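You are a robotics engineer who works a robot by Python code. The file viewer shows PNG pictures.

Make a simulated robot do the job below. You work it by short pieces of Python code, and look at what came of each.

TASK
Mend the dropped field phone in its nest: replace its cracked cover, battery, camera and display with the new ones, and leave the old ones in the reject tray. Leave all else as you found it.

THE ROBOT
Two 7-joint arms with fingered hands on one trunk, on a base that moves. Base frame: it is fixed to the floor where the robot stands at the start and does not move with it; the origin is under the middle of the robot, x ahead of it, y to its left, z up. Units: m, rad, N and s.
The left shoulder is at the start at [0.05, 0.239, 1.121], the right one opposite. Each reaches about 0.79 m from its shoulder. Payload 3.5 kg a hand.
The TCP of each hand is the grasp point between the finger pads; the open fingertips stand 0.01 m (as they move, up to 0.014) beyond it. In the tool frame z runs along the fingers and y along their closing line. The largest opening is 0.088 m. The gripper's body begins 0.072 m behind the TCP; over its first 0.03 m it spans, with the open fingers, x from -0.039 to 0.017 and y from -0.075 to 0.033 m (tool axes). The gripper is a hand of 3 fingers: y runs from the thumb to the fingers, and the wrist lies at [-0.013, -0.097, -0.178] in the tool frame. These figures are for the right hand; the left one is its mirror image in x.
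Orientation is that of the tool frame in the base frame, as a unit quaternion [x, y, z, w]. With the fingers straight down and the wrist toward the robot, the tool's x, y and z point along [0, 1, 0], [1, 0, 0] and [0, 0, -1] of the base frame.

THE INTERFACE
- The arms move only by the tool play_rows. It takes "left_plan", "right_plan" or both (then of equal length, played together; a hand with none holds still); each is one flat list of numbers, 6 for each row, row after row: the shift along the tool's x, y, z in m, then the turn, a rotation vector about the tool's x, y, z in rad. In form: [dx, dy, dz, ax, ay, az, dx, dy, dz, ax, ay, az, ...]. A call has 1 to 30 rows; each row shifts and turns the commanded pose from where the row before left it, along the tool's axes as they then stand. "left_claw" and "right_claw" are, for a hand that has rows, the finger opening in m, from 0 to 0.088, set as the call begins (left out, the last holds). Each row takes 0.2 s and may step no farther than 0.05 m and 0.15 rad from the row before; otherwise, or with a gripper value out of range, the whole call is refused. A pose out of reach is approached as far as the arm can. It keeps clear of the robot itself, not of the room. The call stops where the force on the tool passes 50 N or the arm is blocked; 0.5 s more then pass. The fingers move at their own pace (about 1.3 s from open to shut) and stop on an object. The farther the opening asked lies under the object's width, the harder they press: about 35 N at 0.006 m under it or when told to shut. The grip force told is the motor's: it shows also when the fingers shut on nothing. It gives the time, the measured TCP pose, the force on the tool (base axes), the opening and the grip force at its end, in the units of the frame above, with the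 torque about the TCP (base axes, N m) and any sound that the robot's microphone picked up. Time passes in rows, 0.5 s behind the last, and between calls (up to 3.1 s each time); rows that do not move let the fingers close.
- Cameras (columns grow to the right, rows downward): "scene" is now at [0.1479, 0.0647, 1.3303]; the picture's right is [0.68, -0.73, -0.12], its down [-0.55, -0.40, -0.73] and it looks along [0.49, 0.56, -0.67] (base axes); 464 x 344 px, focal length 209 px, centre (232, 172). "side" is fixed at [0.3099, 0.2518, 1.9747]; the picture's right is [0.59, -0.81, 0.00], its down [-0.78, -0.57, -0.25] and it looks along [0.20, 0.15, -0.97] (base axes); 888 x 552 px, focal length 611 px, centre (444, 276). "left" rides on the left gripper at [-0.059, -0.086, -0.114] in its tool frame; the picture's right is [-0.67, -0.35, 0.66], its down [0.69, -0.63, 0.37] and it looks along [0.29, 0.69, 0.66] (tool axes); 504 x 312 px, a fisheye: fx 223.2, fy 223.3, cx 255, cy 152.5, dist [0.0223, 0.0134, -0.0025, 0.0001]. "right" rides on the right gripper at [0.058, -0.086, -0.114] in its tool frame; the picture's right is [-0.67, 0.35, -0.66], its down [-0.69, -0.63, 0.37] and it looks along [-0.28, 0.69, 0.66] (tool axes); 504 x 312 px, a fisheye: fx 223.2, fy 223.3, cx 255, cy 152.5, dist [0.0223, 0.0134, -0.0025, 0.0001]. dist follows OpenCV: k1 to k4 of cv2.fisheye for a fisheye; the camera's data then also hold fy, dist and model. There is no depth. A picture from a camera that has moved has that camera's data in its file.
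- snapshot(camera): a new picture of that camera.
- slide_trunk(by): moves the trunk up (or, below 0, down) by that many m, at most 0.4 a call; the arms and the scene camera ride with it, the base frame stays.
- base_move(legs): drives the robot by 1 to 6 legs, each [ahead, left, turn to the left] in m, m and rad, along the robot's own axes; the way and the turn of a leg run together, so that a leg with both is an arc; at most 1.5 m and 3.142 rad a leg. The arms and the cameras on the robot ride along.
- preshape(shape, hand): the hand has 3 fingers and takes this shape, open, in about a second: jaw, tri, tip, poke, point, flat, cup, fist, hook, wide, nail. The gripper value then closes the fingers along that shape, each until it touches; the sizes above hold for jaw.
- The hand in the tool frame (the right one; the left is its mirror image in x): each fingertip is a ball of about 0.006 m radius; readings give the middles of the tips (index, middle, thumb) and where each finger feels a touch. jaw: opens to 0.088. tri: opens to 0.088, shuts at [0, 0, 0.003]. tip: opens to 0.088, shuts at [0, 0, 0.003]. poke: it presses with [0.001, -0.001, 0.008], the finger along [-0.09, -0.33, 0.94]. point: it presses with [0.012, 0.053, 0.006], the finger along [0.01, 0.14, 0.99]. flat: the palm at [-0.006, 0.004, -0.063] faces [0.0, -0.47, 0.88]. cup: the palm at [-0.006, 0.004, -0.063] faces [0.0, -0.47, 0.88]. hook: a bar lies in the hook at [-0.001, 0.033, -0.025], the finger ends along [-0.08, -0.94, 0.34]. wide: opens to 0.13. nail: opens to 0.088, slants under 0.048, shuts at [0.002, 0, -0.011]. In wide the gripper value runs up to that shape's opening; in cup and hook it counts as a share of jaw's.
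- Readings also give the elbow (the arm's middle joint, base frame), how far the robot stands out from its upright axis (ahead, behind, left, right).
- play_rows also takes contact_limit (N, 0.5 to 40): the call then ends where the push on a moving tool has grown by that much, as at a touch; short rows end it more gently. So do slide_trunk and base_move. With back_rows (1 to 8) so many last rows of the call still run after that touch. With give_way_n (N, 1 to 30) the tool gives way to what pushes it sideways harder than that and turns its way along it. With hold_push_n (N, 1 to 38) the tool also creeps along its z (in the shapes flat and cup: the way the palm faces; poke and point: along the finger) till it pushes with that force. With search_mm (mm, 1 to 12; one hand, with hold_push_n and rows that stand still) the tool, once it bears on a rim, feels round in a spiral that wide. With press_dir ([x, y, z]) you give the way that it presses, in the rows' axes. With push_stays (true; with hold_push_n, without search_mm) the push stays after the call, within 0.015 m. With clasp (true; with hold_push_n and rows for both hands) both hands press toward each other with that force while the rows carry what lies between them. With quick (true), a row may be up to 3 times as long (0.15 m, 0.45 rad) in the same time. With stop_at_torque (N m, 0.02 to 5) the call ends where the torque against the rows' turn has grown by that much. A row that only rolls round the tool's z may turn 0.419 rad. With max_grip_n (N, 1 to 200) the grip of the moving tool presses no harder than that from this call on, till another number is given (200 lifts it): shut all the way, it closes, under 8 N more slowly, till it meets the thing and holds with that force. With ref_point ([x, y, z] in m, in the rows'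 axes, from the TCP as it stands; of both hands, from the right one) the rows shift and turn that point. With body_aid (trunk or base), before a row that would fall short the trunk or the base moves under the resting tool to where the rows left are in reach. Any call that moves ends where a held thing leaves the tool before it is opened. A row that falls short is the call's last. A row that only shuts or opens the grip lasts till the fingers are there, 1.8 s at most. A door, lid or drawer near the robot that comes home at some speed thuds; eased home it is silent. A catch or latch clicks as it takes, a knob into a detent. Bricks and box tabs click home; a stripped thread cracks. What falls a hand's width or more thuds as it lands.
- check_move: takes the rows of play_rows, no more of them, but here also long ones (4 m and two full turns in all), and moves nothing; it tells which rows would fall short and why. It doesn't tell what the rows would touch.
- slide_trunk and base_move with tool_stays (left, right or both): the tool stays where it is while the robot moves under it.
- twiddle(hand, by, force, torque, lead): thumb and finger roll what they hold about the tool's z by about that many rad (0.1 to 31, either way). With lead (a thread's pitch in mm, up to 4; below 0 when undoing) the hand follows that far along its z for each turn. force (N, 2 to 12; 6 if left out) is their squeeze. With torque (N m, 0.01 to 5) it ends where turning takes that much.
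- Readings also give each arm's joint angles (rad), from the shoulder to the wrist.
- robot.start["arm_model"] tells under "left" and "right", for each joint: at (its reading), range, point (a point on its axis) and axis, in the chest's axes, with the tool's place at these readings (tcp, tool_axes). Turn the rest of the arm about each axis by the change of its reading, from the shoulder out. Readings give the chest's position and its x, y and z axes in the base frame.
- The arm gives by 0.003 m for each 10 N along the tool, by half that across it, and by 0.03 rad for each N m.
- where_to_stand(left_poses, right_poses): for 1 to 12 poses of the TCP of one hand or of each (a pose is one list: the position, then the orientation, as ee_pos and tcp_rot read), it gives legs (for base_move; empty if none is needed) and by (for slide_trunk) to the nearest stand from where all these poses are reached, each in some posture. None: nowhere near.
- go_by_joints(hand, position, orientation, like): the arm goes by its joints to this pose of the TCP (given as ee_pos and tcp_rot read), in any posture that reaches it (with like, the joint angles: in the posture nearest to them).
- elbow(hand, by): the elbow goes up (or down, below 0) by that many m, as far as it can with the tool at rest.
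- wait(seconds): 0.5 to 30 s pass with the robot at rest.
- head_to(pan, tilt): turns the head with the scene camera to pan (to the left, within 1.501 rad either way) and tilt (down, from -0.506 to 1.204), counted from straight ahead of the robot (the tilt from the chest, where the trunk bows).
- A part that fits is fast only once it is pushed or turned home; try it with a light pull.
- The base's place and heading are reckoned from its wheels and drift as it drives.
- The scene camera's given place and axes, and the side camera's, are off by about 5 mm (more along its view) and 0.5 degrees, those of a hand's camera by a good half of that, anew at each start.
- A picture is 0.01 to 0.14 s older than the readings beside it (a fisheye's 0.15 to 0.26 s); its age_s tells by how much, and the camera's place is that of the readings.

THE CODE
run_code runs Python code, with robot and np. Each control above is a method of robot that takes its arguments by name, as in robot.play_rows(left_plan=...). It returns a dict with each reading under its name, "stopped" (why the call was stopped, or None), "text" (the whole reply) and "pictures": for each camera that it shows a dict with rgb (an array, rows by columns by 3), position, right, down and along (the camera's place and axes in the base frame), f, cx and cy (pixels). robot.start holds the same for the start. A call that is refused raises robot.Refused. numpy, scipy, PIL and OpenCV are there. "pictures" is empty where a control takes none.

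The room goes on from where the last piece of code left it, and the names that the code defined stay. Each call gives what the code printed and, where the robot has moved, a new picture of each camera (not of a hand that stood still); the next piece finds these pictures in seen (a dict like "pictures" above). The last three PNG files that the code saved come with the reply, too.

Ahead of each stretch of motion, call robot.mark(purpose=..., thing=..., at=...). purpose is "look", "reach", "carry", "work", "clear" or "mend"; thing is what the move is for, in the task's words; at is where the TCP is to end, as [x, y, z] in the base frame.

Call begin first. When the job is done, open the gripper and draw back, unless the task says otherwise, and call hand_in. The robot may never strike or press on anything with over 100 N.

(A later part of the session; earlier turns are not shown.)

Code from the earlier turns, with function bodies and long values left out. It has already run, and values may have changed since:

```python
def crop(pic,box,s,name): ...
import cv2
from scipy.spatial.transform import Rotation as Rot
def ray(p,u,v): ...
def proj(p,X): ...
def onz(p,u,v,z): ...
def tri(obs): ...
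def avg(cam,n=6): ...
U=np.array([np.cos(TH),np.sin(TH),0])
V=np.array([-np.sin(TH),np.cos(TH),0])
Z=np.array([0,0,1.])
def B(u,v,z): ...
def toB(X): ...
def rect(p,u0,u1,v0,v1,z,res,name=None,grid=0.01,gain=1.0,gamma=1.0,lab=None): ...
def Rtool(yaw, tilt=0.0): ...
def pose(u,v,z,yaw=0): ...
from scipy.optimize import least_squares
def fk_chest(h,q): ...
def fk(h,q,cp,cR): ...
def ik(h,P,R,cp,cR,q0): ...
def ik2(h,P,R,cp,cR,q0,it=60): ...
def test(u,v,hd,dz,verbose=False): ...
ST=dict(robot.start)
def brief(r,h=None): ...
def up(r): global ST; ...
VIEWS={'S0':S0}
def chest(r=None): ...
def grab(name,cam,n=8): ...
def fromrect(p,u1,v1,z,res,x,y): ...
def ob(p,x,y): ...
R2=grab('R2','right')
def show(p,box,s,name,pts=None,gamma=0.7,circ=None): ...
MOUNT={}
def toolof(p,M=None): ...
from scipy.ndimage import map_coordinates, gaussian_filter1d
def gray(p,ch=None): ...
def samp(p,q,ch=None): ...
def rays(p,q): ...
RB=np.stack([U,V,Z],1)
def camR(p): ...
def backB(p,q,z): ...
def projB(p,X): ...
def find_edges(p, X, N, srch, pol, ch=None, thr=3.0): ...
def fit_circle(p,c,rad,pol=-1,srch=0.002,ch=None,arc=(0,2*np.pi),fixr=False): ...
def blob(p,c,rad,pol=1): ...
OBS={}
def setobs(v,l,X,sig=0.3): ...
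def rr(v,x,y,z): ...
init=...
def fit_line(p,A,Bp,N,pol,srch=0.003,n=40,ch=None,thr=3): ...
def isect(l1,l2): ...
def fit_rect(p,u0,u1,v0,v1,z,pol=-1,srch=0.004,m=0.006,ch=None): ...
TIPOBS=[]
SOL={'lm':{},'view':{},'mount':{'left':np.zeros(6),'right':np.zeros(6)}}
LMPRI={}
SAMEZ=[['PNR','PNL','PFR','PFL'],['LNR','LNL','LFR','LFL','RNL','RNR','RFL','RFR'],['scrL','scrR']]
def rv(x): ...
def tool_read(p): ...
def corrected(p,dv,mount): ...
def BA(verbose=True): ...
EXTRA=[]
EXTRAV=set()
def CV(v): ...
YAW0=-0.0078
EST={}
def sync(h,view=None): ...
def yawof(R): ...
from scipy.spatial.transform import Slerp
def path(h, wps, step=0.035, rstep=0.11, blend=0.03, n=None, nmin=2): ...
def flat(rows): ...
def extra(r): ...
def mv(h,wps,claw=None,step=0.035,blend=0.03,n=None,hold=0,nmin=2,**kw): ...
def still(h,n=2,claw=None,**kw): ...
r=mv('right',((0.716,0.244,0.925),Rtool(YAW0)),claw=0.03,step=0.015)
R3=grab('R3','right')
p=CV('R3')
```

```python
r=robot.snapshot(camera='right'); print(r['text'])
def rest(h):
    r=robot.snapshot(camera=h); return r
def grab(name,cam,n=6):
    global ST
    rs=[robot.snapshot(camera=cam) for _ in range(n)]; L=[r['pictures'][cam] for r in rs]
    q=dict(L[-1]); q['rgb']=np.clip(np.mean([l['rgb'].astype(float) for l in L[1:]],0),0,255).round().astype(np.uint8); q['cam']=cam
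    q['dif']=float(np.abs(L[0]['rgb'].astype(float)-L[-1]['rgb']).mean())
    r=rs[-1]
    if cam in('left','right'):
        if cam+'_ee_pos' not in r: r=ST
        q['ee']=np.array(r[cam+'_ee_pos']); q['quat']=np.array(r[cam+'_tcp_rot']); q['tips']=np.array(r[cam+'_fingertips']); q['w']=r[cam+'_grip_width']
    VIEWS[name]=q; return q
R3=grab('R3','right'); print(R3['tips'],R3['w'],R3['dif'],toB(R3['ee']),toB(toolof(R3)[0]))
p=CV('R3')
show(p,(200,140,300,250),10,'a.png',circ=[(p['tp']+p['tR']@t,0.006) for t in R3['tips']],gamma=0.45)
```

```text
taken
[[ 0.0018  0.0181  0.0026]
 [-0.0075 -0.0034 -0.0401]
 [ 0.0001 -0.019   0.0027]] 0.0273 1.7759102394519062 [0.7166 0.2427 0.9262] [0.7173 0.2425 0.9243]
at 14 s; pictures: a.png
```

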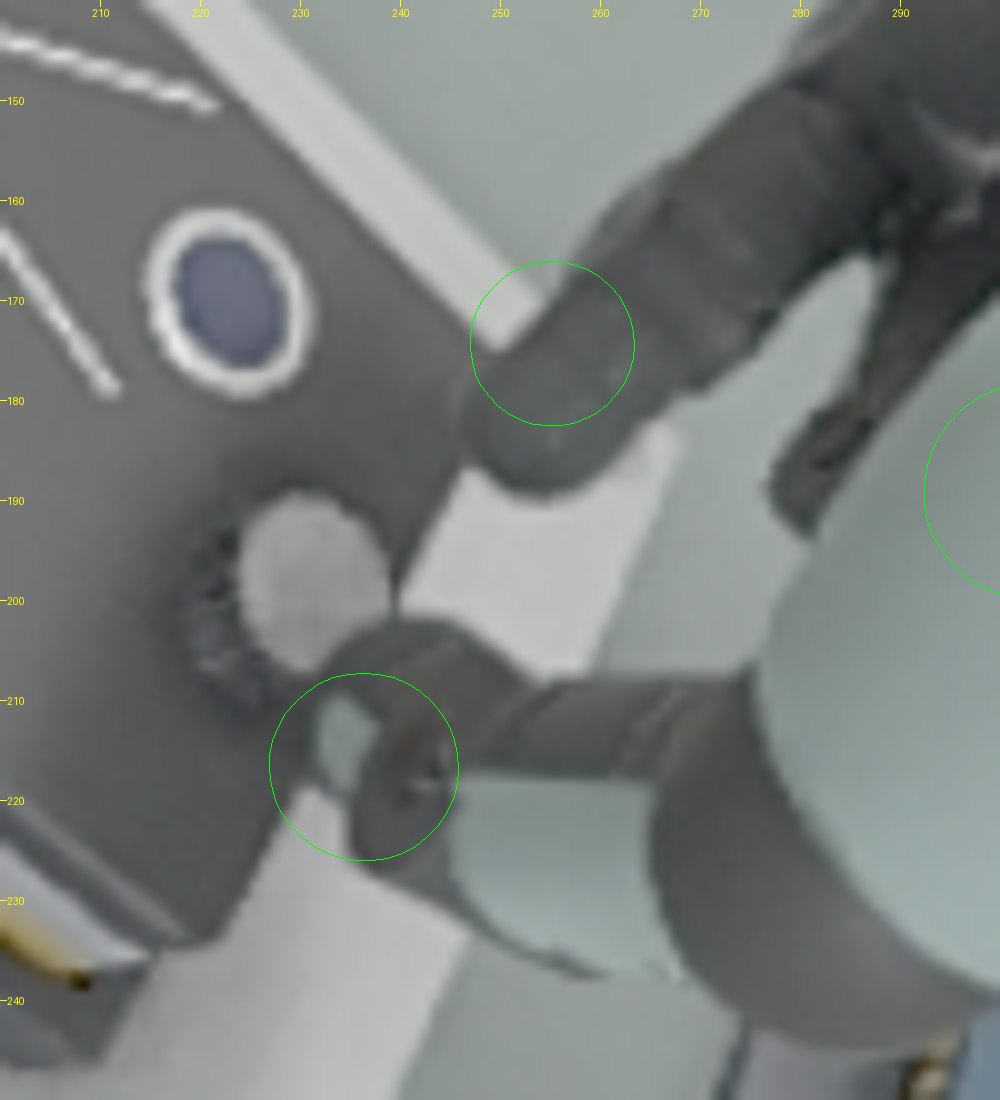

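```python
def fresh(h=None):
    r=up(robot.wait(seconds=0.5)); brief(r,h); extra(r)
    if h: print('  tips',r[h+'_fingertips'])
    return r
r=fresh('right')
R3=grab('R3','right'); print(R3['tips'],R3['w'],R3['dif'],toB(R3['ee']),toB(toolof(R3)[0]))
p=CV('R3')
show(p,(200,140,300,250),10,'a.png',circ=[(p['tp']+p['tR']@t,0.006) for t in R3['tips']],gamma=0.45)
```

```text
t=14.9 stop=None
 right B=[0.7167 0.2427 0.9264] w=0.0290 gf=0.0 F=[-1.2 -0.5  0.5] T=[ 0.03  0.03 -0.02]
  > left_mean force: [-0.02, 0.15, -0.03]
  > right_mean force: [-0.1, -0.15, -0.05]
  tips [[-0.0004, 0.0192, 0.0043], [-0.0075, -0.0034, -0.0401], [-0.0001, -0.0221, 0.0024]]
[[-0.0004  0.0192  0.0043]
 [-0.0075 -0.0034 -0.0401]
 [-0.0001 -0.0221  0.0024]] 0.029 7.239335317460317 [0.7167 0.2427 0.9264] [0.7173 0.2426 0.9245]
at 15 s; pictures: scene, side, a.png
```

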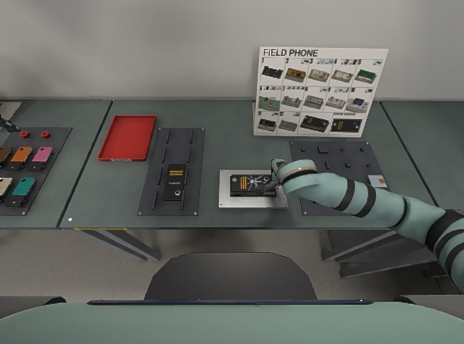

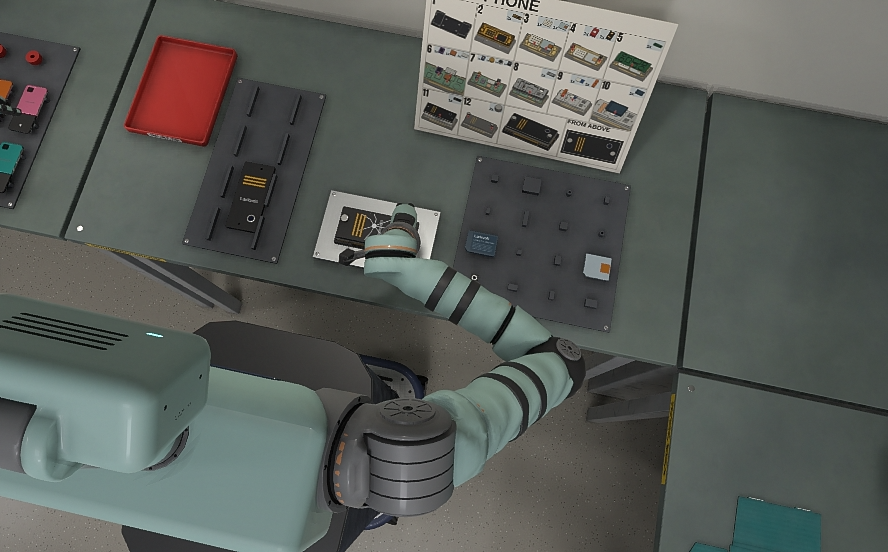

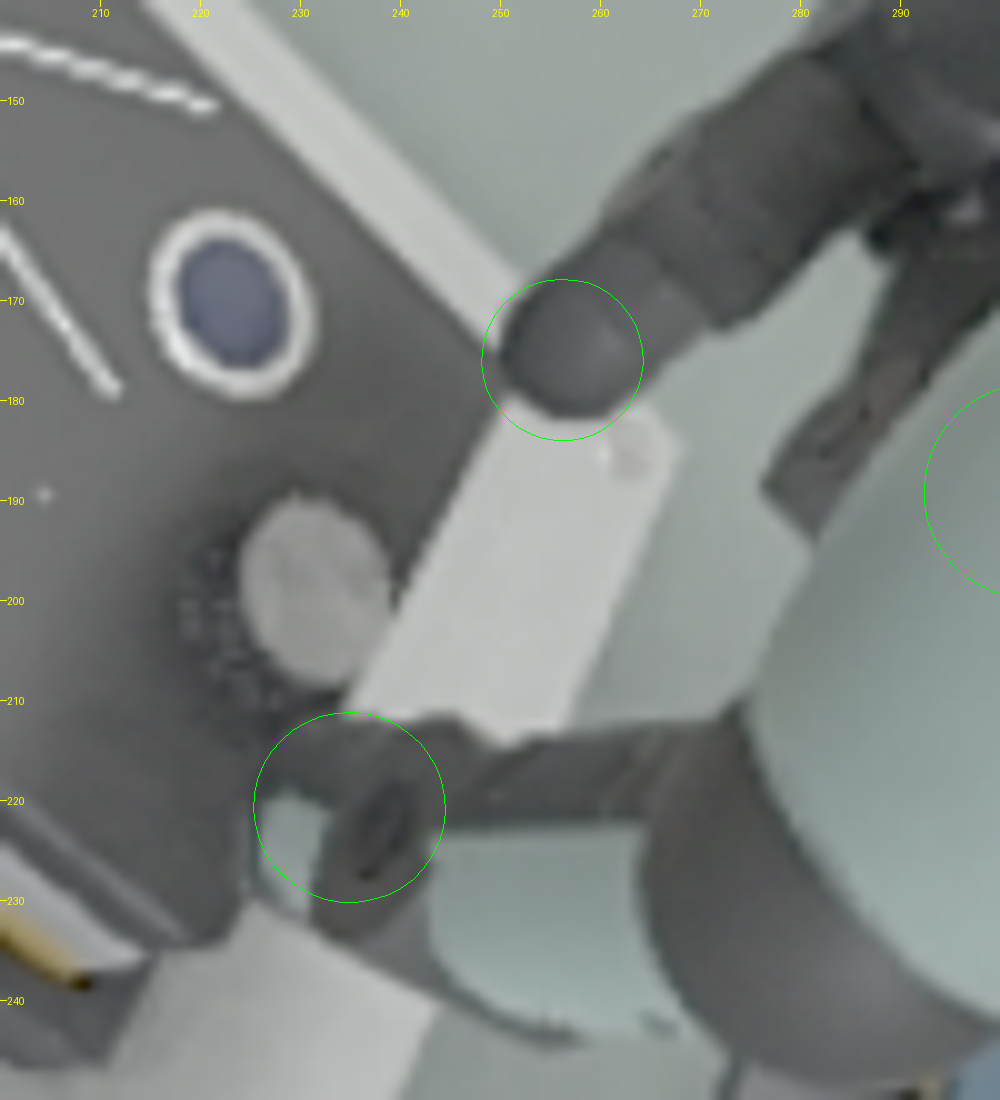

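```python
def hand_mask(p,q):
    # rough outline of the hand in its own camera (right-hand layout)
    poly=np.array([(504,100),(335,100),(262,135),(225,190),(195,255),(200,290),(300,270),(370,235),(410,312),(504,312)],np.float32)
    if p['cam']=='left': poly=np.stack([510-poly[:,0],poly[:,1]],1).astype(np.float32)
    return np.array([cv2.pointPolygonTest(poly,(float(a),float(b)),False)>=0 for a,b in q])
def plate_edges(p,srch=0.003):
    L=SOL['lm']; out=[]
    for a,b,N in (('PNR','PNL',(-1,0,0)),('PFR','PFL',(1,0,0)),('PNR','PFR',(0,-1,0)),('PNL','PFL',(0,1,0))):
        t=np.linspace(0.03,0.97,50)[:,None]; X=L[a]+(L[b]-L[a])*t
        q,ok,ss=find_edges(p,X,np.tile(np.array(N,float),(50,1)),srch,-1,None,4)
        if p['cam'] in('left','right'): ok&=~hand_mask(p,q)
        out.append((a,b,q[ok]))
    return out
def line_res(p,A,Bp,q):
    d=rays(p,q)@camR(p).T@RB; c=toB(p['position']); n=np.cross(A-c,Bp-c); n/=np.linalg.norm(n); return d@n*p['f']
def loc(v,pts=(),quiet=False,plate=True):
    # pose-only fit of a hand view on the plate's edges (+ point landmarks)
    dv=SOL['view'].get(v,np.zeros(6)); L=SOL['lm']
    for it,sr in enumerate((0.003,0.0018)):
        E=plate_edges(corrected(VIEWS[v],dv,SOL['mount']),sr) if plate else []
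        def f(x):
            p=corrected(VIEWS[v],x,SOL['mount'])
            return np.concatenate([line_res(p,L[a],L[b],q)/0.5 for a,b,q in E if len(q)]+[(projB(p,L[l])-OBS[(v,l)][0])/OBS[(v,l)][1] for l in pts]+[x/([0.0007]*3+[0.0012]*3)])
        s=least_squares(f,dv,x_scale=1e-3,loss='cauchy',f_scale=1.0); dv=s.x
    SOL['view'][v]=dv; p=CV(v); EDG[v]=E
    if not quiet: print(v,'n',[len(e[2]) for e in E],'med %.2f'%(np.median(np.abs(s.fun))*0.5),'dv',np.round(dv[:3]@RB*1e3,2),np.round(dv[3:]@RB*1e3,1),'TCP',toB(p['tp']),'yaw %.4f'%yawof(p['tR']),'z',toB(p['tR'][:,2]))
    return p
EDG={}
def obs_plate(v,minn=12):
    p=CV(v); z=SOL['lm']['PNR'][2]; ls={}
    for k,(a,b,q) in zip('NFRL',EDG[v]):
        if len(q)<minn: continue
        Y=backB(p,q,z); i,j=(1,0) if k in 'NF' else (0,1); m=Y[:,i].mean()
        s=least_squares(lambda x:(x[0]+x[1]*(Y[:,i]-m)-Y[:,j])*1e3,[np.median(Y[:,j]),0],loss='cauchy',f_scale=0.12,x_scale=1e-3).x
        A=np.array([0,0,z]);Bq=A.copy(); A[i]=m;A[j]=s[0];Bq[i]=m+0.1;Bq[j]=s[0]+0.1*s[1]; ls[k]=(A,Bq,len(q))
    for a in 'NF':
        for b in 'RL':
            if a in ls and b in ls: setobs(v,'P'+a+b,isect(ls[a],ls[b]),0.2 if min(ls[a][2],ls[b][2])>35 else 0.5)
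def obs_circ(v,l,rad,sig=0.2,**kw):
    c,r_,e,n=fit_circle(CV(v),SOL['lm'][l],rad,**kw); print(' ',l,c,'r %.4f e %.2f n %d'%(r_,e,n)); OBS[(v,l)]=(projB(CV(v),c),sig)
def setobs(v,l,X,sig=0.3): OBS[(v,l)]=(projB(CV(v),X),sig)
loc('R3'); obs_plate('R3')
for l,rad in (('scrL',0.0068),('scrR',0.0068),('lens',0.0078),('crack',0.0045)): obs_circ('R3',l,rad,srch=0.0012)
TIPOBS.append(('R3',R3['tips'][0],np.array([257,175.2]),0.8))
BA()
p=loc('R3',pts=('scrL','scrR','lens','crack'))
```

```text
R3 n [50, 41, 5, 50] med 0.04 dv [-1.08  0.28  0.89] [0.2 0.2 0.3] TCP [0.7159 0.243  0.9264] yaw -0.0022 z [ 0.0057 -0.0069 -0.9999]
  scrL [0.7288 0.3628 0.9063] r 0.0067 e 0.15 n 46
  scrR [0.716  0.2438 0.9063] r 0.0068 e 0.16 n 42
  lens [0.7355 0.2591 0.8994] r 0.0076 e 0.14 n 48
  crack [0.7263 0.3064 0.8991] r 0.0044 e 0.08 n 48
C1 dv [ 2.1  0.3 -3.2] [-5.2 -0.1 -0.4] rms 0.18 worst LNL 0.4
L1 dv [-0.1 -0.1  0.1] [-0.3  0.2 -0. ] rms 0.08 worst LNR 0.18
R1 dv [-0.  -0.3  0.4] [-0.3 -0.  -0.1] rms 0.11 worst scrR 0.33
R2 dv [ 0.6  0.3 -0.8] [-0.1 -0.  -0.3] rms 0.08 worst LFR 0.24
   tip [-0.2 -0.3]
   tip [ 2.2 -0.3]
R3 dv [-0.5  0.1  0.3] [0.2 0.1 0.2] rms 0.05 worst crack 0.09
   tip [-0.3  0.3]
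S0 dv [-7.3  2.7  4.2] [-2.5 -3.6 -8.8] rms 0.12 worst PNR 0.42
left [-2.81 -2.52 -1.75  3.86 -5.98  0.79] +- [2.28 2.13 2.21 3.62 4.38 3.13]
right [ 1.19  1.36  3.91  1.86 -2.08  0.67] +- [0.91 1.16 1.31 2.21 2.01 3.06]
LFL [0.9919 0.6572 0.8564]
LFR [0.9912 0.484  0.8564]
LNL [0.638  0.6602 0.8564]
LNR [0.6369 0.4862 0.8564]
PFL [0.7928 0.4117 0.8641]
PFR [0.7914 0.1928 0.8641]
PNL [0.6534 0.4125 0.8641]
PNR [0.6516 0.1933 0.8641]
RFL [0.9189 0.1379 0.8564]
RFR [ 0.9171 -0.1568  0.8564]
RNL [0.6347 0.141  0.8564]
RNR [ 0.6323 -0.154   0.8564]
crack [0.727  0.3062 0.8976]
lens [0.7361 0.2587 0.898 ]
scrL [0.7291 0.3627 0.9052]
scrR [0.7164 0.2436 0.9052]
stud [0.6217 0.8738 0.8514]
R3 n [50, 41, 5, 50] med 0.04 dv [-0.56  0.14  0.32] [0.1 0.5 0.1] TCP [0.7164 0.2428 0.9258] yaw -0.0023 z [ 0.0055 -0.007  -0.9999]
at 15 s; pictures: none, as the robot has not moved
```

```python
sync('right','R3')
r=mv('right',((0.7166,0.2436,0.903),Rtool(YAW0)),n=6,contact_limit=2.0)
print(r['right_fingertips'])
R4=grab('R4','right'); p=loc('R4')
show(p,(200,140,300,250),10,'a.png',circ=[(p['tp']+p['tR']@t,0.006) for t in R4['tips']],gamma=0.45)
```

```text
t=16.7 stop=stopped in row 6 (right hand): the force on the tool changed by as much as was asked; the commanded pose now lies on the row's line, as far along as the tool got
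 right B=[0.7146 0.2448 0.9049] w=0.0307 gf=0.0 F=[ 0.3 -0.5  1.7] T=[ 0.   -0.02  0.  ]
  > right_touch: [[0.0031, 0.0217, 0.0099], -, -]
  > right joints allow a turn about the tool's z of: [1.222, -1.222]
  > stopped in row 6 (right hand): the force on the tool changed by as much as was asked; the commanded pose now lies on the row's line, as far along as the tool got
[[-0.0002, 0.0199, 0.0036], [-0.0075, -0.0034, -0.0401], [-0.0001, -0.0221, 0.0024]]
R4 n [49, 39, 7, 48] med 0.05 dv [0.13 0.18 0.18] [ 2.3 -1.6 -0.6] TCP [0.716  0.2442 0.9059] yaw -0.0115 z [-0.0031  0.0007 -1.    ]
at 17 s; pictures: scene, right, side, a.png
```

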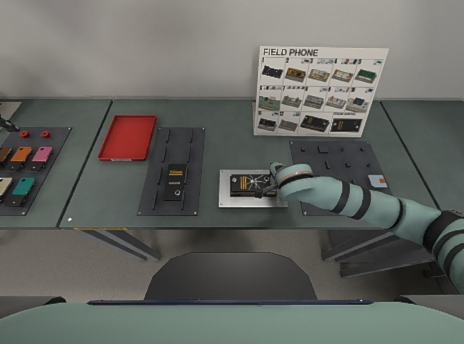

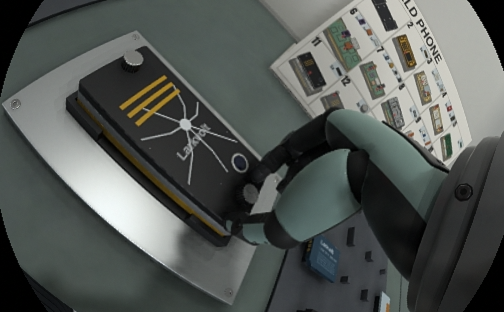

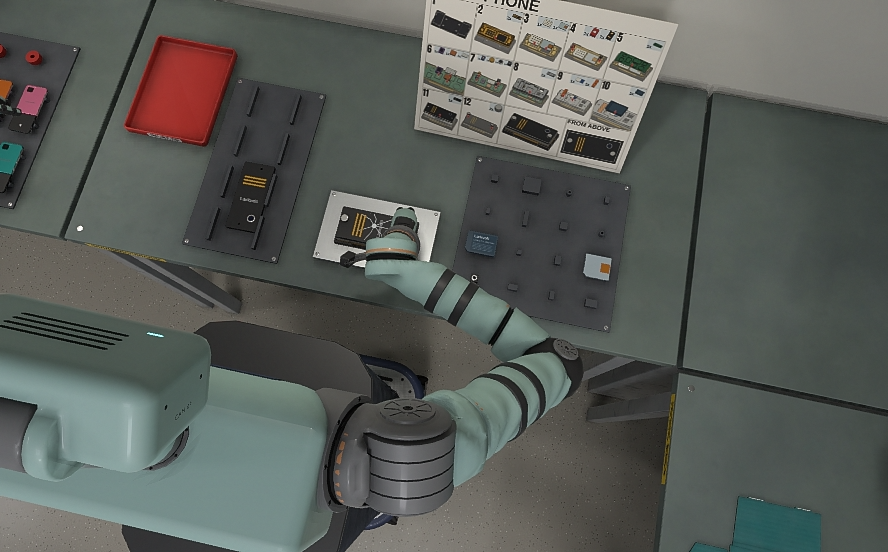

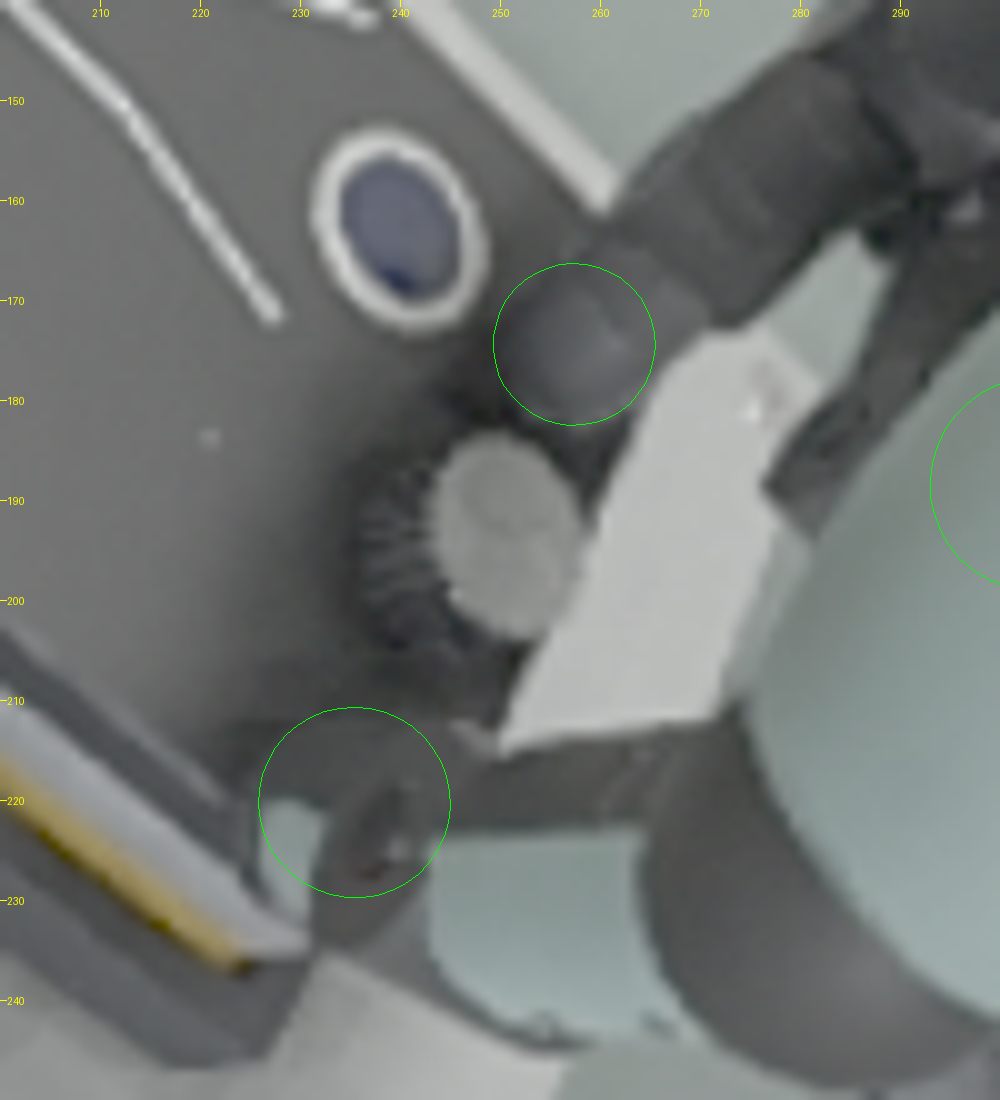

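```python
sync('right','R4')
robot.mark(purpose='work',thing='right thumb screw of the cover',at=list(B(0.7168,0.2436,0.9066)))
r=mv('right',((0.7168,0.2437,0.9066),None),n=1,hold=6,claw=0.0,max_grip_n=6)
print(r['right_fingertips'])
R5=grab('R5','right'); p=loc('R5')
show(p,(200,140,300,250),10,'a.png',circ=[(p['tp']+p['tR']@t,0.006) for t in R5['tips']],gamma=0.45)
```

```text
t=18.6 stop=None
 right B=[0.7171 0.2444 0.9056] w=0.0132 gf=3.1 F=[-0.4  0.5 -0.7] T=[ 0.02 -0.04 -0.02]
  > left_mean force: [0.12, -0.15, -0.16]
  > right_mean force: [0.08, 0.34, -0.05]
  > right_touch: [[0.0002, 0.0081, 0.0034], -, [-0.0009, -0.0061, 0.0023]]
  > right joints allow a turn about the tool's z of: [1.222, -1.222]
[[0.002, 0.0114, 0.003], [-0.0077, -0.0032, -0.0427], [-0.0003, -0.0111, 0.002]]
R5 n [49, 40, 7, 48] med 0.05 dv [ 0.36 -0.09  0.03] [ 0.1 -0.3 -0.6] TCP [0.7172 0.2441 0.9061] yaw -0.0116 z [-0.0048  0.     -1.    ]
at 19 s; pictures: scene, right, side, a.png
```

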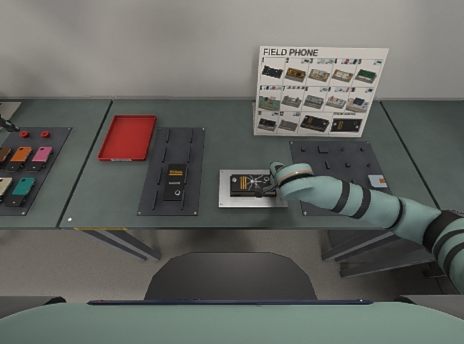

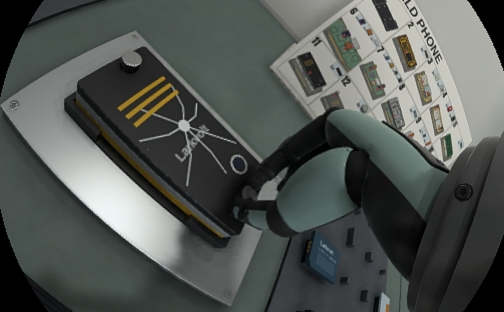

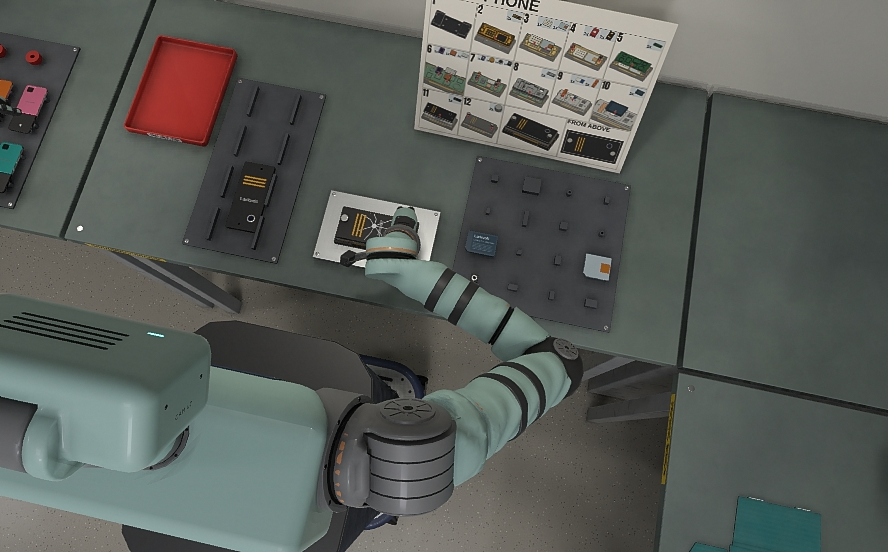

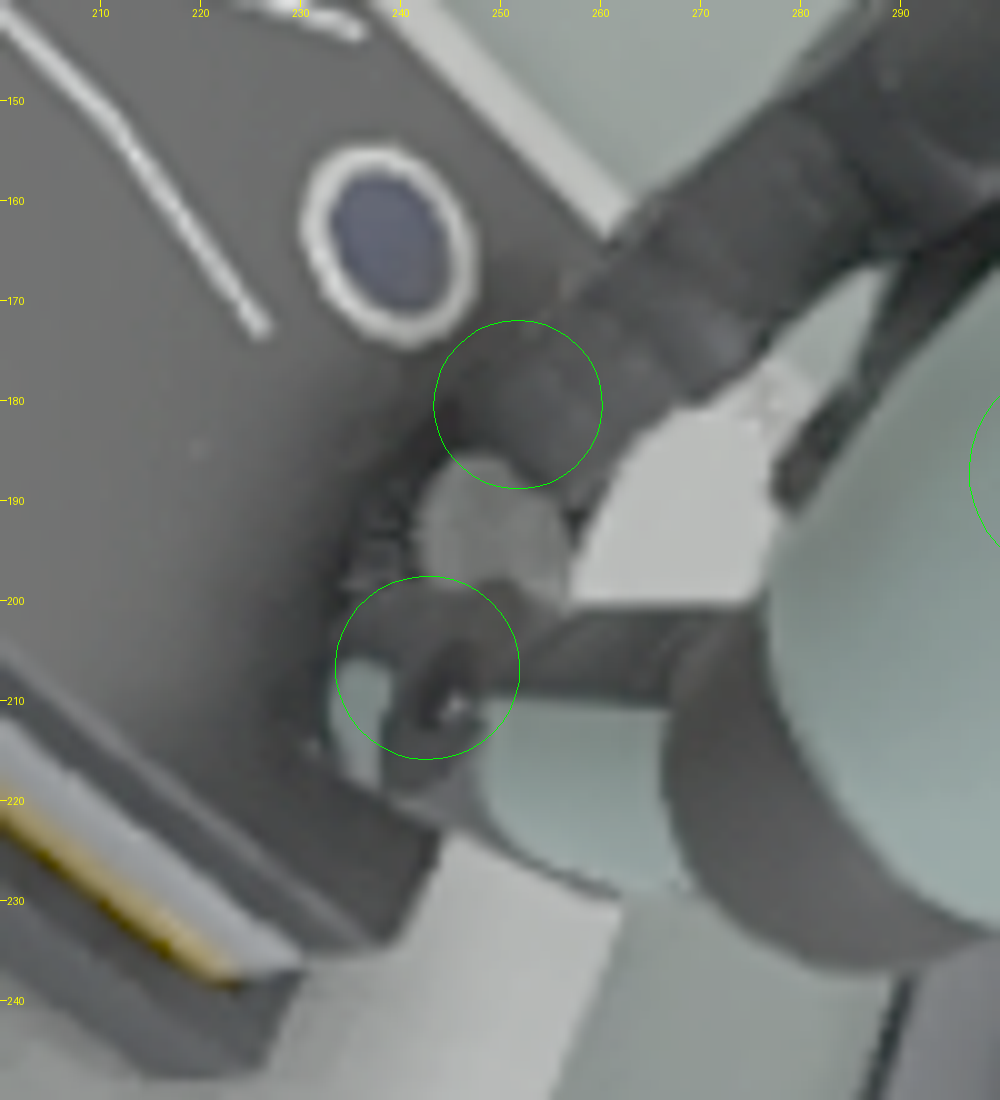

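```python
r=up(robot.twiddle(hand='right',by=-6.3,force=7,lead=-0.7)); brief(r,'right'); extra(r); print(r['right_fingertips'])
R6=grab('R6','right'); p=loc('R6')
show(p,(200,140,300,250),10,'a.png',circ=[(p['tp']+p['tR']@t,0.006) for t in R6['tips']],pts=[RB@(SOL['lm']['scrR']+[0,0,k*0.002]) for k in range(3)],gamma=0.45)
```

```text
t=63.9 stop=the grip shut on nothing
 right B=[0.7155 0.2424 0.9131] w=0.0000 gf=7.2 F=[ 1.4 -0.8  0.7] T=[ 0.01 -0.01 -0.01]
  > left_mean force: [0.1, 0.14, 0.02]
  > right_mean force: [2.11, -0.63, 0.02]
  > fingers rolled: -2.286
  > strokes: 3
  > stopped: the grip shut on nothing
[[0.0027, 0.008, 0.0018], [-0.0071, -0.0019, -0.0499], [0.0004, -0.0012, 0.0008]]
R6 n [36, 49, 1, 26] med 0.10 dv [-0.75 -0.32 -0.68] [0.3 0.2 0.1] TCP [0.7157 0.2413 0.9133] yaw -0.4268 z [-0.0057 -0.011  -0.9999]
at 64 s; pictures: scene, right, side, a.png
```

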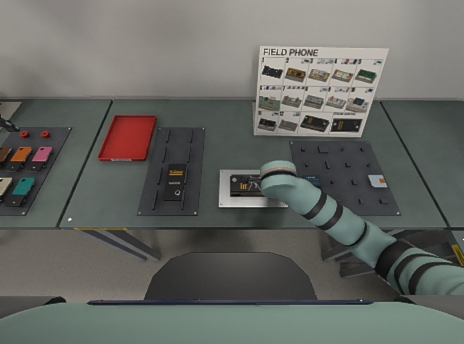

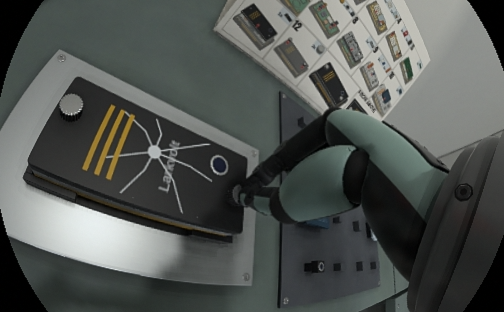

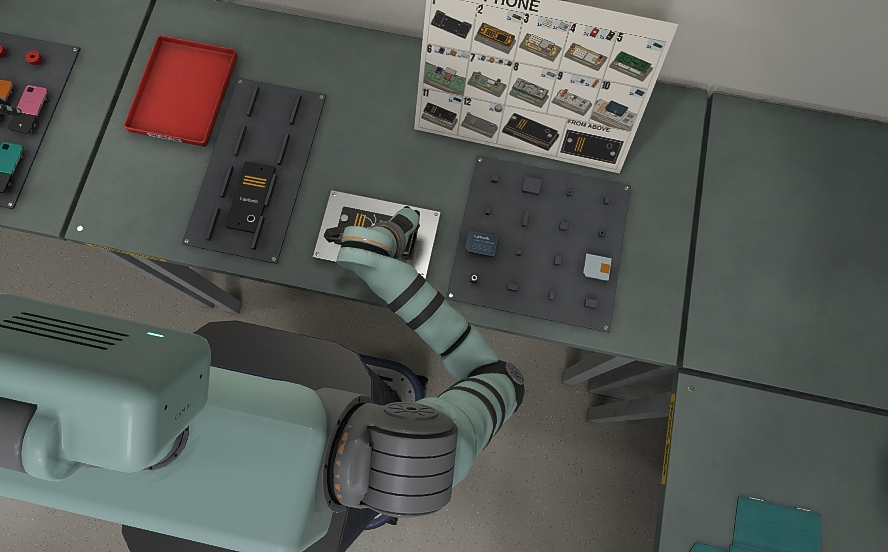

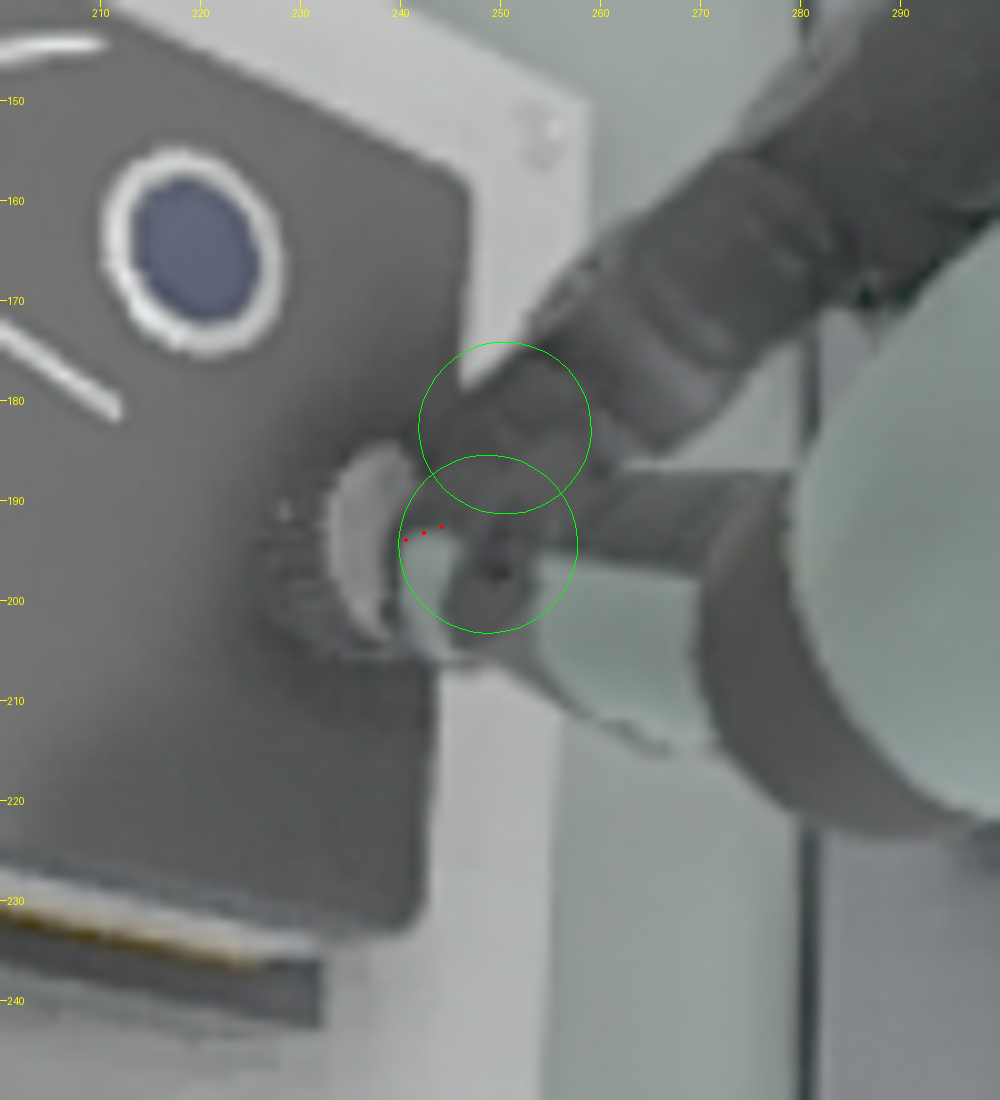

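```python
sync('right','R6'); print(ST['right_joint angles'])
def chk(h,wps,**kw):
    rows,end=path(h,wps,**kw); r=robot.check_move(**{h+'_plan':flat(rows)}); print(r['text'])
for d in (0.9,-2.3):
    rows=np.tile([0,0,0,0,0,np.sign(d)*0.1],(int(round(abs(d)/0.1)),1)); print(d,robot.check_move(right_plan=flat(rows))['text'])
cp,cR=chest()
for uv in ((0.7166,0.2436),(0.729,0.3627)):
  for yaws in (np.arange(0,2.5,0.4),np.arange(0,-1.3,-0.3)):
    q=np.array([0.5,0.6,-1,1.9,0.7,-1.6,1.7])
    for y in yaws:
        q,e,m,pts=ik2('right',B(*uv,0.907),Rtool(y),cp,cR,q,30); print('%.1f err %.4f m %.2f'%(y,e,m),np.round(q,2),np.round(toB(pts[3]),2))
```

```text
[0.339, 0.415, -0.798, 2.004, 0.648, -2.173, 2.047]
0.9 every row is in reach
right fingertips at the last pose, as now bent (base frame): [[0.559, 0.51, 0.91], [0.547, 0.512, 0.962], [0.554, 0.516, 0.912]]
-2.3 every row is in reach
right fingertips at the last pose, as now bent (base frame): [[0.547, 0.518, 0.91], [0.56, 0.518, 0.962], [0.553, 0.513, 0.912]]
0.0 err 0.0000 m 0.46 [ 0.46  0.68 -0.97  2.05  0.66 -1.69  1.71] [ 0.49 -0.03  1.08]
0.4 err 0.0000 m 0.47 [ 0.55  0.85 -1.05  2.05  0.71 -1.26  1.27] [ 0.5  -0.06  1.12]
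0.8 err 0.0000 m 0.54 [ 0.67  0.95 -1.16  1.98  0.92 -0.9   0.72] [ 0.52 -0.08  1.16]
1.2 err 0.0000 m 0.66 [ 0.85  0.99 -1.32  1.86  1.4  -0.68 -0.02] [ 0.55 -0.07  1.19]
1.6 err 0.0000 m 0.82 [ 0.84  0.92 -1.23  1.7   1.91 -0.93 -0.68] [ 0.56 -0.06  1.18]
2.0 err 0.0000 m 0.75 [ 0.8   0.77 -1.06  1.53  2.12 -1.38 -0.96] [ 0.56 -0.03  1.15]
2.4 err 0.0000 m 0.62 [ 0.83  0.64 -1.    1.37  2.24 -1.78 -1.14] [0.58 0.01 1.14]
0.0 err 0.0000 m 0.46 [ 0.46  0.68 -0.97  2.05  0.66 -1.69  1.71] [ 0.49 -0.03  1.08]
-0.3 err 0.0000 m 0.51 [ 0.37  0.5  -0.86  2.01  0.64 -2.    1.95] [0.47 0.02 1.05]
-0.6 err 0.0000 m 0.59 [ 0.25  0.23 -0.68  1.93  0.48 -2.23  2.05] [0.44 0.09 1.01]
-0.9 err 0.0000 m 0.38 [ 0.18 -0.03 -0.52  1.82  0.25 -2.32  2.12] [0.42 0.16 1.  ]
-1.2 err 0.0000 m 0.19 [ 0.19 -0.22 -0.39  1.7   0.09 -2.41  2.3 ] [0.42 0.21 1.01]
0.0 err 0.0000 m 0.71 [ 0.64  0.35 -1.1   1.8   0.68 -1.85  1.88] [0.54 0.08 1.07]
0.4 err 0.0000 m 0.66 [ 0.77  0.52 -1.22  1.85  0.72 -1.44  1.5 ] [0.57 0.04 1.11]
0.8 err 0.0000 m 0.70 [ 0.86  0.62 -1.3   1.82  0.85 -1.06  1.  ] [0.58 0.02 1.14]
1.2 err 0.0000 m 0.80 [ 0.99  0.66 -1.39  1.71  1.21 -0.77  0.33] [0.6  0.01 1.17]
1.6 err 0.0000 m 0.96 [ 1.01  0.62 -1.36  1.55  1.76 -0.86 -0.44] [0.61 0.03 1.17]
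2.0 err 0.0000 m 0.84 [ 0.95  0.48 -1.16  1.35  2.03 -1.3  -0.84] [0.61 0.06 1.15]
2.4 err 0.0000 m 0.70 [ 0.96  0.33 -1.05  1.13  2.16 -1.72 -1.08] [0.61 0.1  1.14]
0.0 err 0.0000 m 0.71 [ 0.64  0.35 -1.1   1.8   0.68 -1.85  1.88] [0.54 0.08 1.07]
-0.3 err 0.0000 m 0.59 [ 0.56  0.19 -1.    1.72  0.65 -2.13  2.13] [0.52 0.12 1.04]
-0.6 err 0.0000 m 0.37 [ 0.43 -0.04 -0.81  1.6   0.46 -2.3   2.24] [0.48 0.18 1.03]
-0.9 err 0.0000 m 0.16 [ 0.38 -0.24 -0.64  1.46  0.26 -2.39  2.39] [0.46 0.23 1.03]
-1.2 err 0.0039 m 0.00 [ 0.4  -0.4  -0.45  1.3   0.13 -2.47  2.61] [0.46 0.27 1.05]
at 64 s; pictures: scene, side
```

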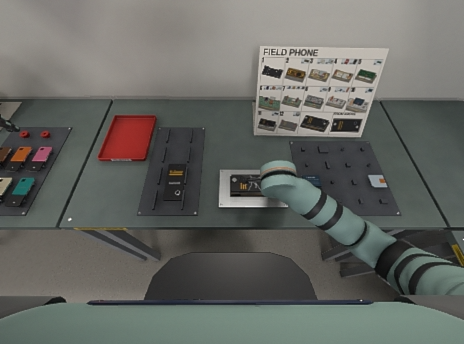

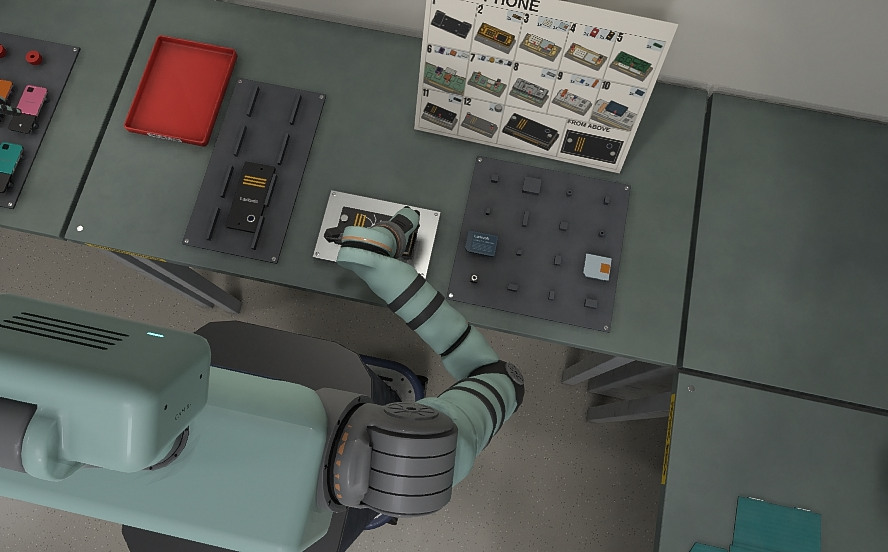

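```python
for v in ('R4','R6'):
    obs_plate(v)
    for l,rad in (('scrL',0.0068),('lens',0.0078),('crack',0.0045)): obs_circ(v,l,rad,srch=0.0012)
EXTRAV={'R4'}
EXTRA=[lambda L,Vw: (Vw['R4']['tp'][2]-0.0095-L['crack'][2])/0.0007]
BA()
p=loc('R6',pts=('scrL','lens','crack')); sync('right','R6')
robot.mark(purpose='mend',thing='right thumb screw of the cover',at=list(RB@(SOL['lm']['scrR']+[0,0,0.002])))
SR=SOL['lm']['scrR'].copy(); ZC=SOL['lm']['crack'][2]
r=still('right',3,claw=0.026)
r=mv('right',((SR[0],SR[1],ZC+0.0098),Rtool(-0.42)),n=3,hold=1)
R7=grab('R7','right'); p=loc('R7')
show(p,(200,140,300,250),10,'a.png',circ=[(p['tp']+p['tR']@t,0.006) for t in R7['tips']],pts=[RB@(SOL['lm']['scrR']+[0,0,k*0.002]) for k in range(3)],gamma=0.45)
c,rad,e,n=fit_circle(p,SR,0.0068,srch=0.0015); print(c-SR,rad,e,n)
```

```text
scrL [0.7293 0.3627 0.9052] r 0.0067 e 0.14 n 43
  lens [0.736  0.2586 0.898 ] r 0.0075 e 0.16 n 48
  crack [0.727  0.306  0.8976] r 0.0044 e 0.08 n 48
  scrL [0.7288 0.3632 0.9052] r 0.0067 e 0.10 n 48
  lens [0.7357 0.259  0.898 ] r 0.0076 e 0.09 n 48
  crack [0.7266 0.3065 0.8976] r 0.0044 e 0.06 n 48
C1 dv [ 2.6  0.1 -3.9] [-5.7 -0.3 -0.3] rms 0.17 worst LNL 0.39
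L1 dv [-0.1 -0.1  0. ] [-0.2  0.2 -0. ] rms 0.08 worst LNR 0.18
R1 dv [-0.1 -0.2  0.5] [-0.2 -0.  -0.2] rms 0.11 worst scrR 0.34
R2 dv [ 0.6  0.3 -0.8] [-0.1  0.1 -0.3] rms 0.08 worst LFR 0.24
   tip [-0.1 -0.5]
   tip [1.7 0.6]
R3 dv [-0.5  0.1  0.3] [0.  0.2 0.3] rms 0.08 worst scrL 0.14
   tip [-0.3  0.3]
R4 dv [0.2 0.3 0.4] [ 0.2 -0.5 -0.4] rms 0.07 worst PFL 0.13
R6 dv [-0.1 -0.3 -0.5] [0.1 0.3 0.5] rms 0.20 worst PFL 0.44
S0 dv [-6.7  2.8  4.3] [-3.3 -3.6 -8.7] rms 0.12 worst PNR 0.42
left [-3.09 -1.87 -1.07  3.91 -5.81  0.65] +- [2.26 1.96 2.07 3.58 4.35 3.08]
right [ 0.64  2.26  4.93  1.88 -2.15  0.34] +- [0.69 0.79 0.72 1.97 1.82 2.98]
LFL [0.9929 0.657  0.8552]
LFR [0.9923 0.4836 0.8552]
LNL [0.6388 0.6598 0.8552]
LNR [0.6377 0.4858 0.8552]
PFL [0.7938 0.4113 0.8628]
PFR [0.7925 0.1921 0.8628]
PNL [0.6543 0.4121 0.8628]
PNR [0.6525 0.1926 0.8629]
RFL [0.9201 0.1372 0.8552]
RFR [ 0.9185 -0.1579  0.8552]
RNL [0.6356 0.1403 0.8552]
RNR [ 0.6332 -0.1551  0.8552]
crack [0.7278 0.3056 0.8967]
lens [0.7369 0.2582 0.8972]
scrL [0.73   0.3622 0.9042]
scrR [0.7173 0.243  0.9042]
stud [0.6224 0.8738 0.8498]
R6 n [36, 49, 1, 26] med 0.11 dv [-0.07 -0.35 -0.58] [2.6 5.5 0.8] TCP [0.7164 0.2412 0.9134] yaw -0.4262 z [-0.0111 -0.0087 -0.9999]
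t=65.3 stop=None
 right B=[0.7152 0.2423 0.9131] w=0.0275 gf=0.1 F=[0.2 0.2 0.1] T=[ 0.03 -0.03 -0.02]
  > left_mean force: [0.03, -0.1, 0.09]
  > right_mean force: [0.69, 0.19, 0.1]
  > right joints allow a turn about the tool's z of: [0.698, -5.76]
  tips [[-0.0003, 0.0191, 0.0031], [-0.0072, -0.0032, -0.0399], [0.0005, -0.0193, 0.0025]]
t=66.3 stop=None
 right B=[0.7162 0.2427 0.9064] w=0.0275 gf=0.0 F=[ 0.  -0.2 -0.8] T=[-0.02 -0.05  0.02]
  > right joints allow a turn about the tool's z of: [0.698, -1.571]
R7 n [38, 48, 2, 26] med 0.11 dv [-0.21 -0.27  0.99] [ 0.4  0.1 -0.6] TCP [0.7168 0.2428 0.9072] yaw -0.4259 z [-0.0004 -0.0035 -1.0001]
[-0.0001 -0.0005  0.    ] 0.007457106328496995 0.32640930353593745 42
at 66 s; pictures: scene, right, side, a.png
```

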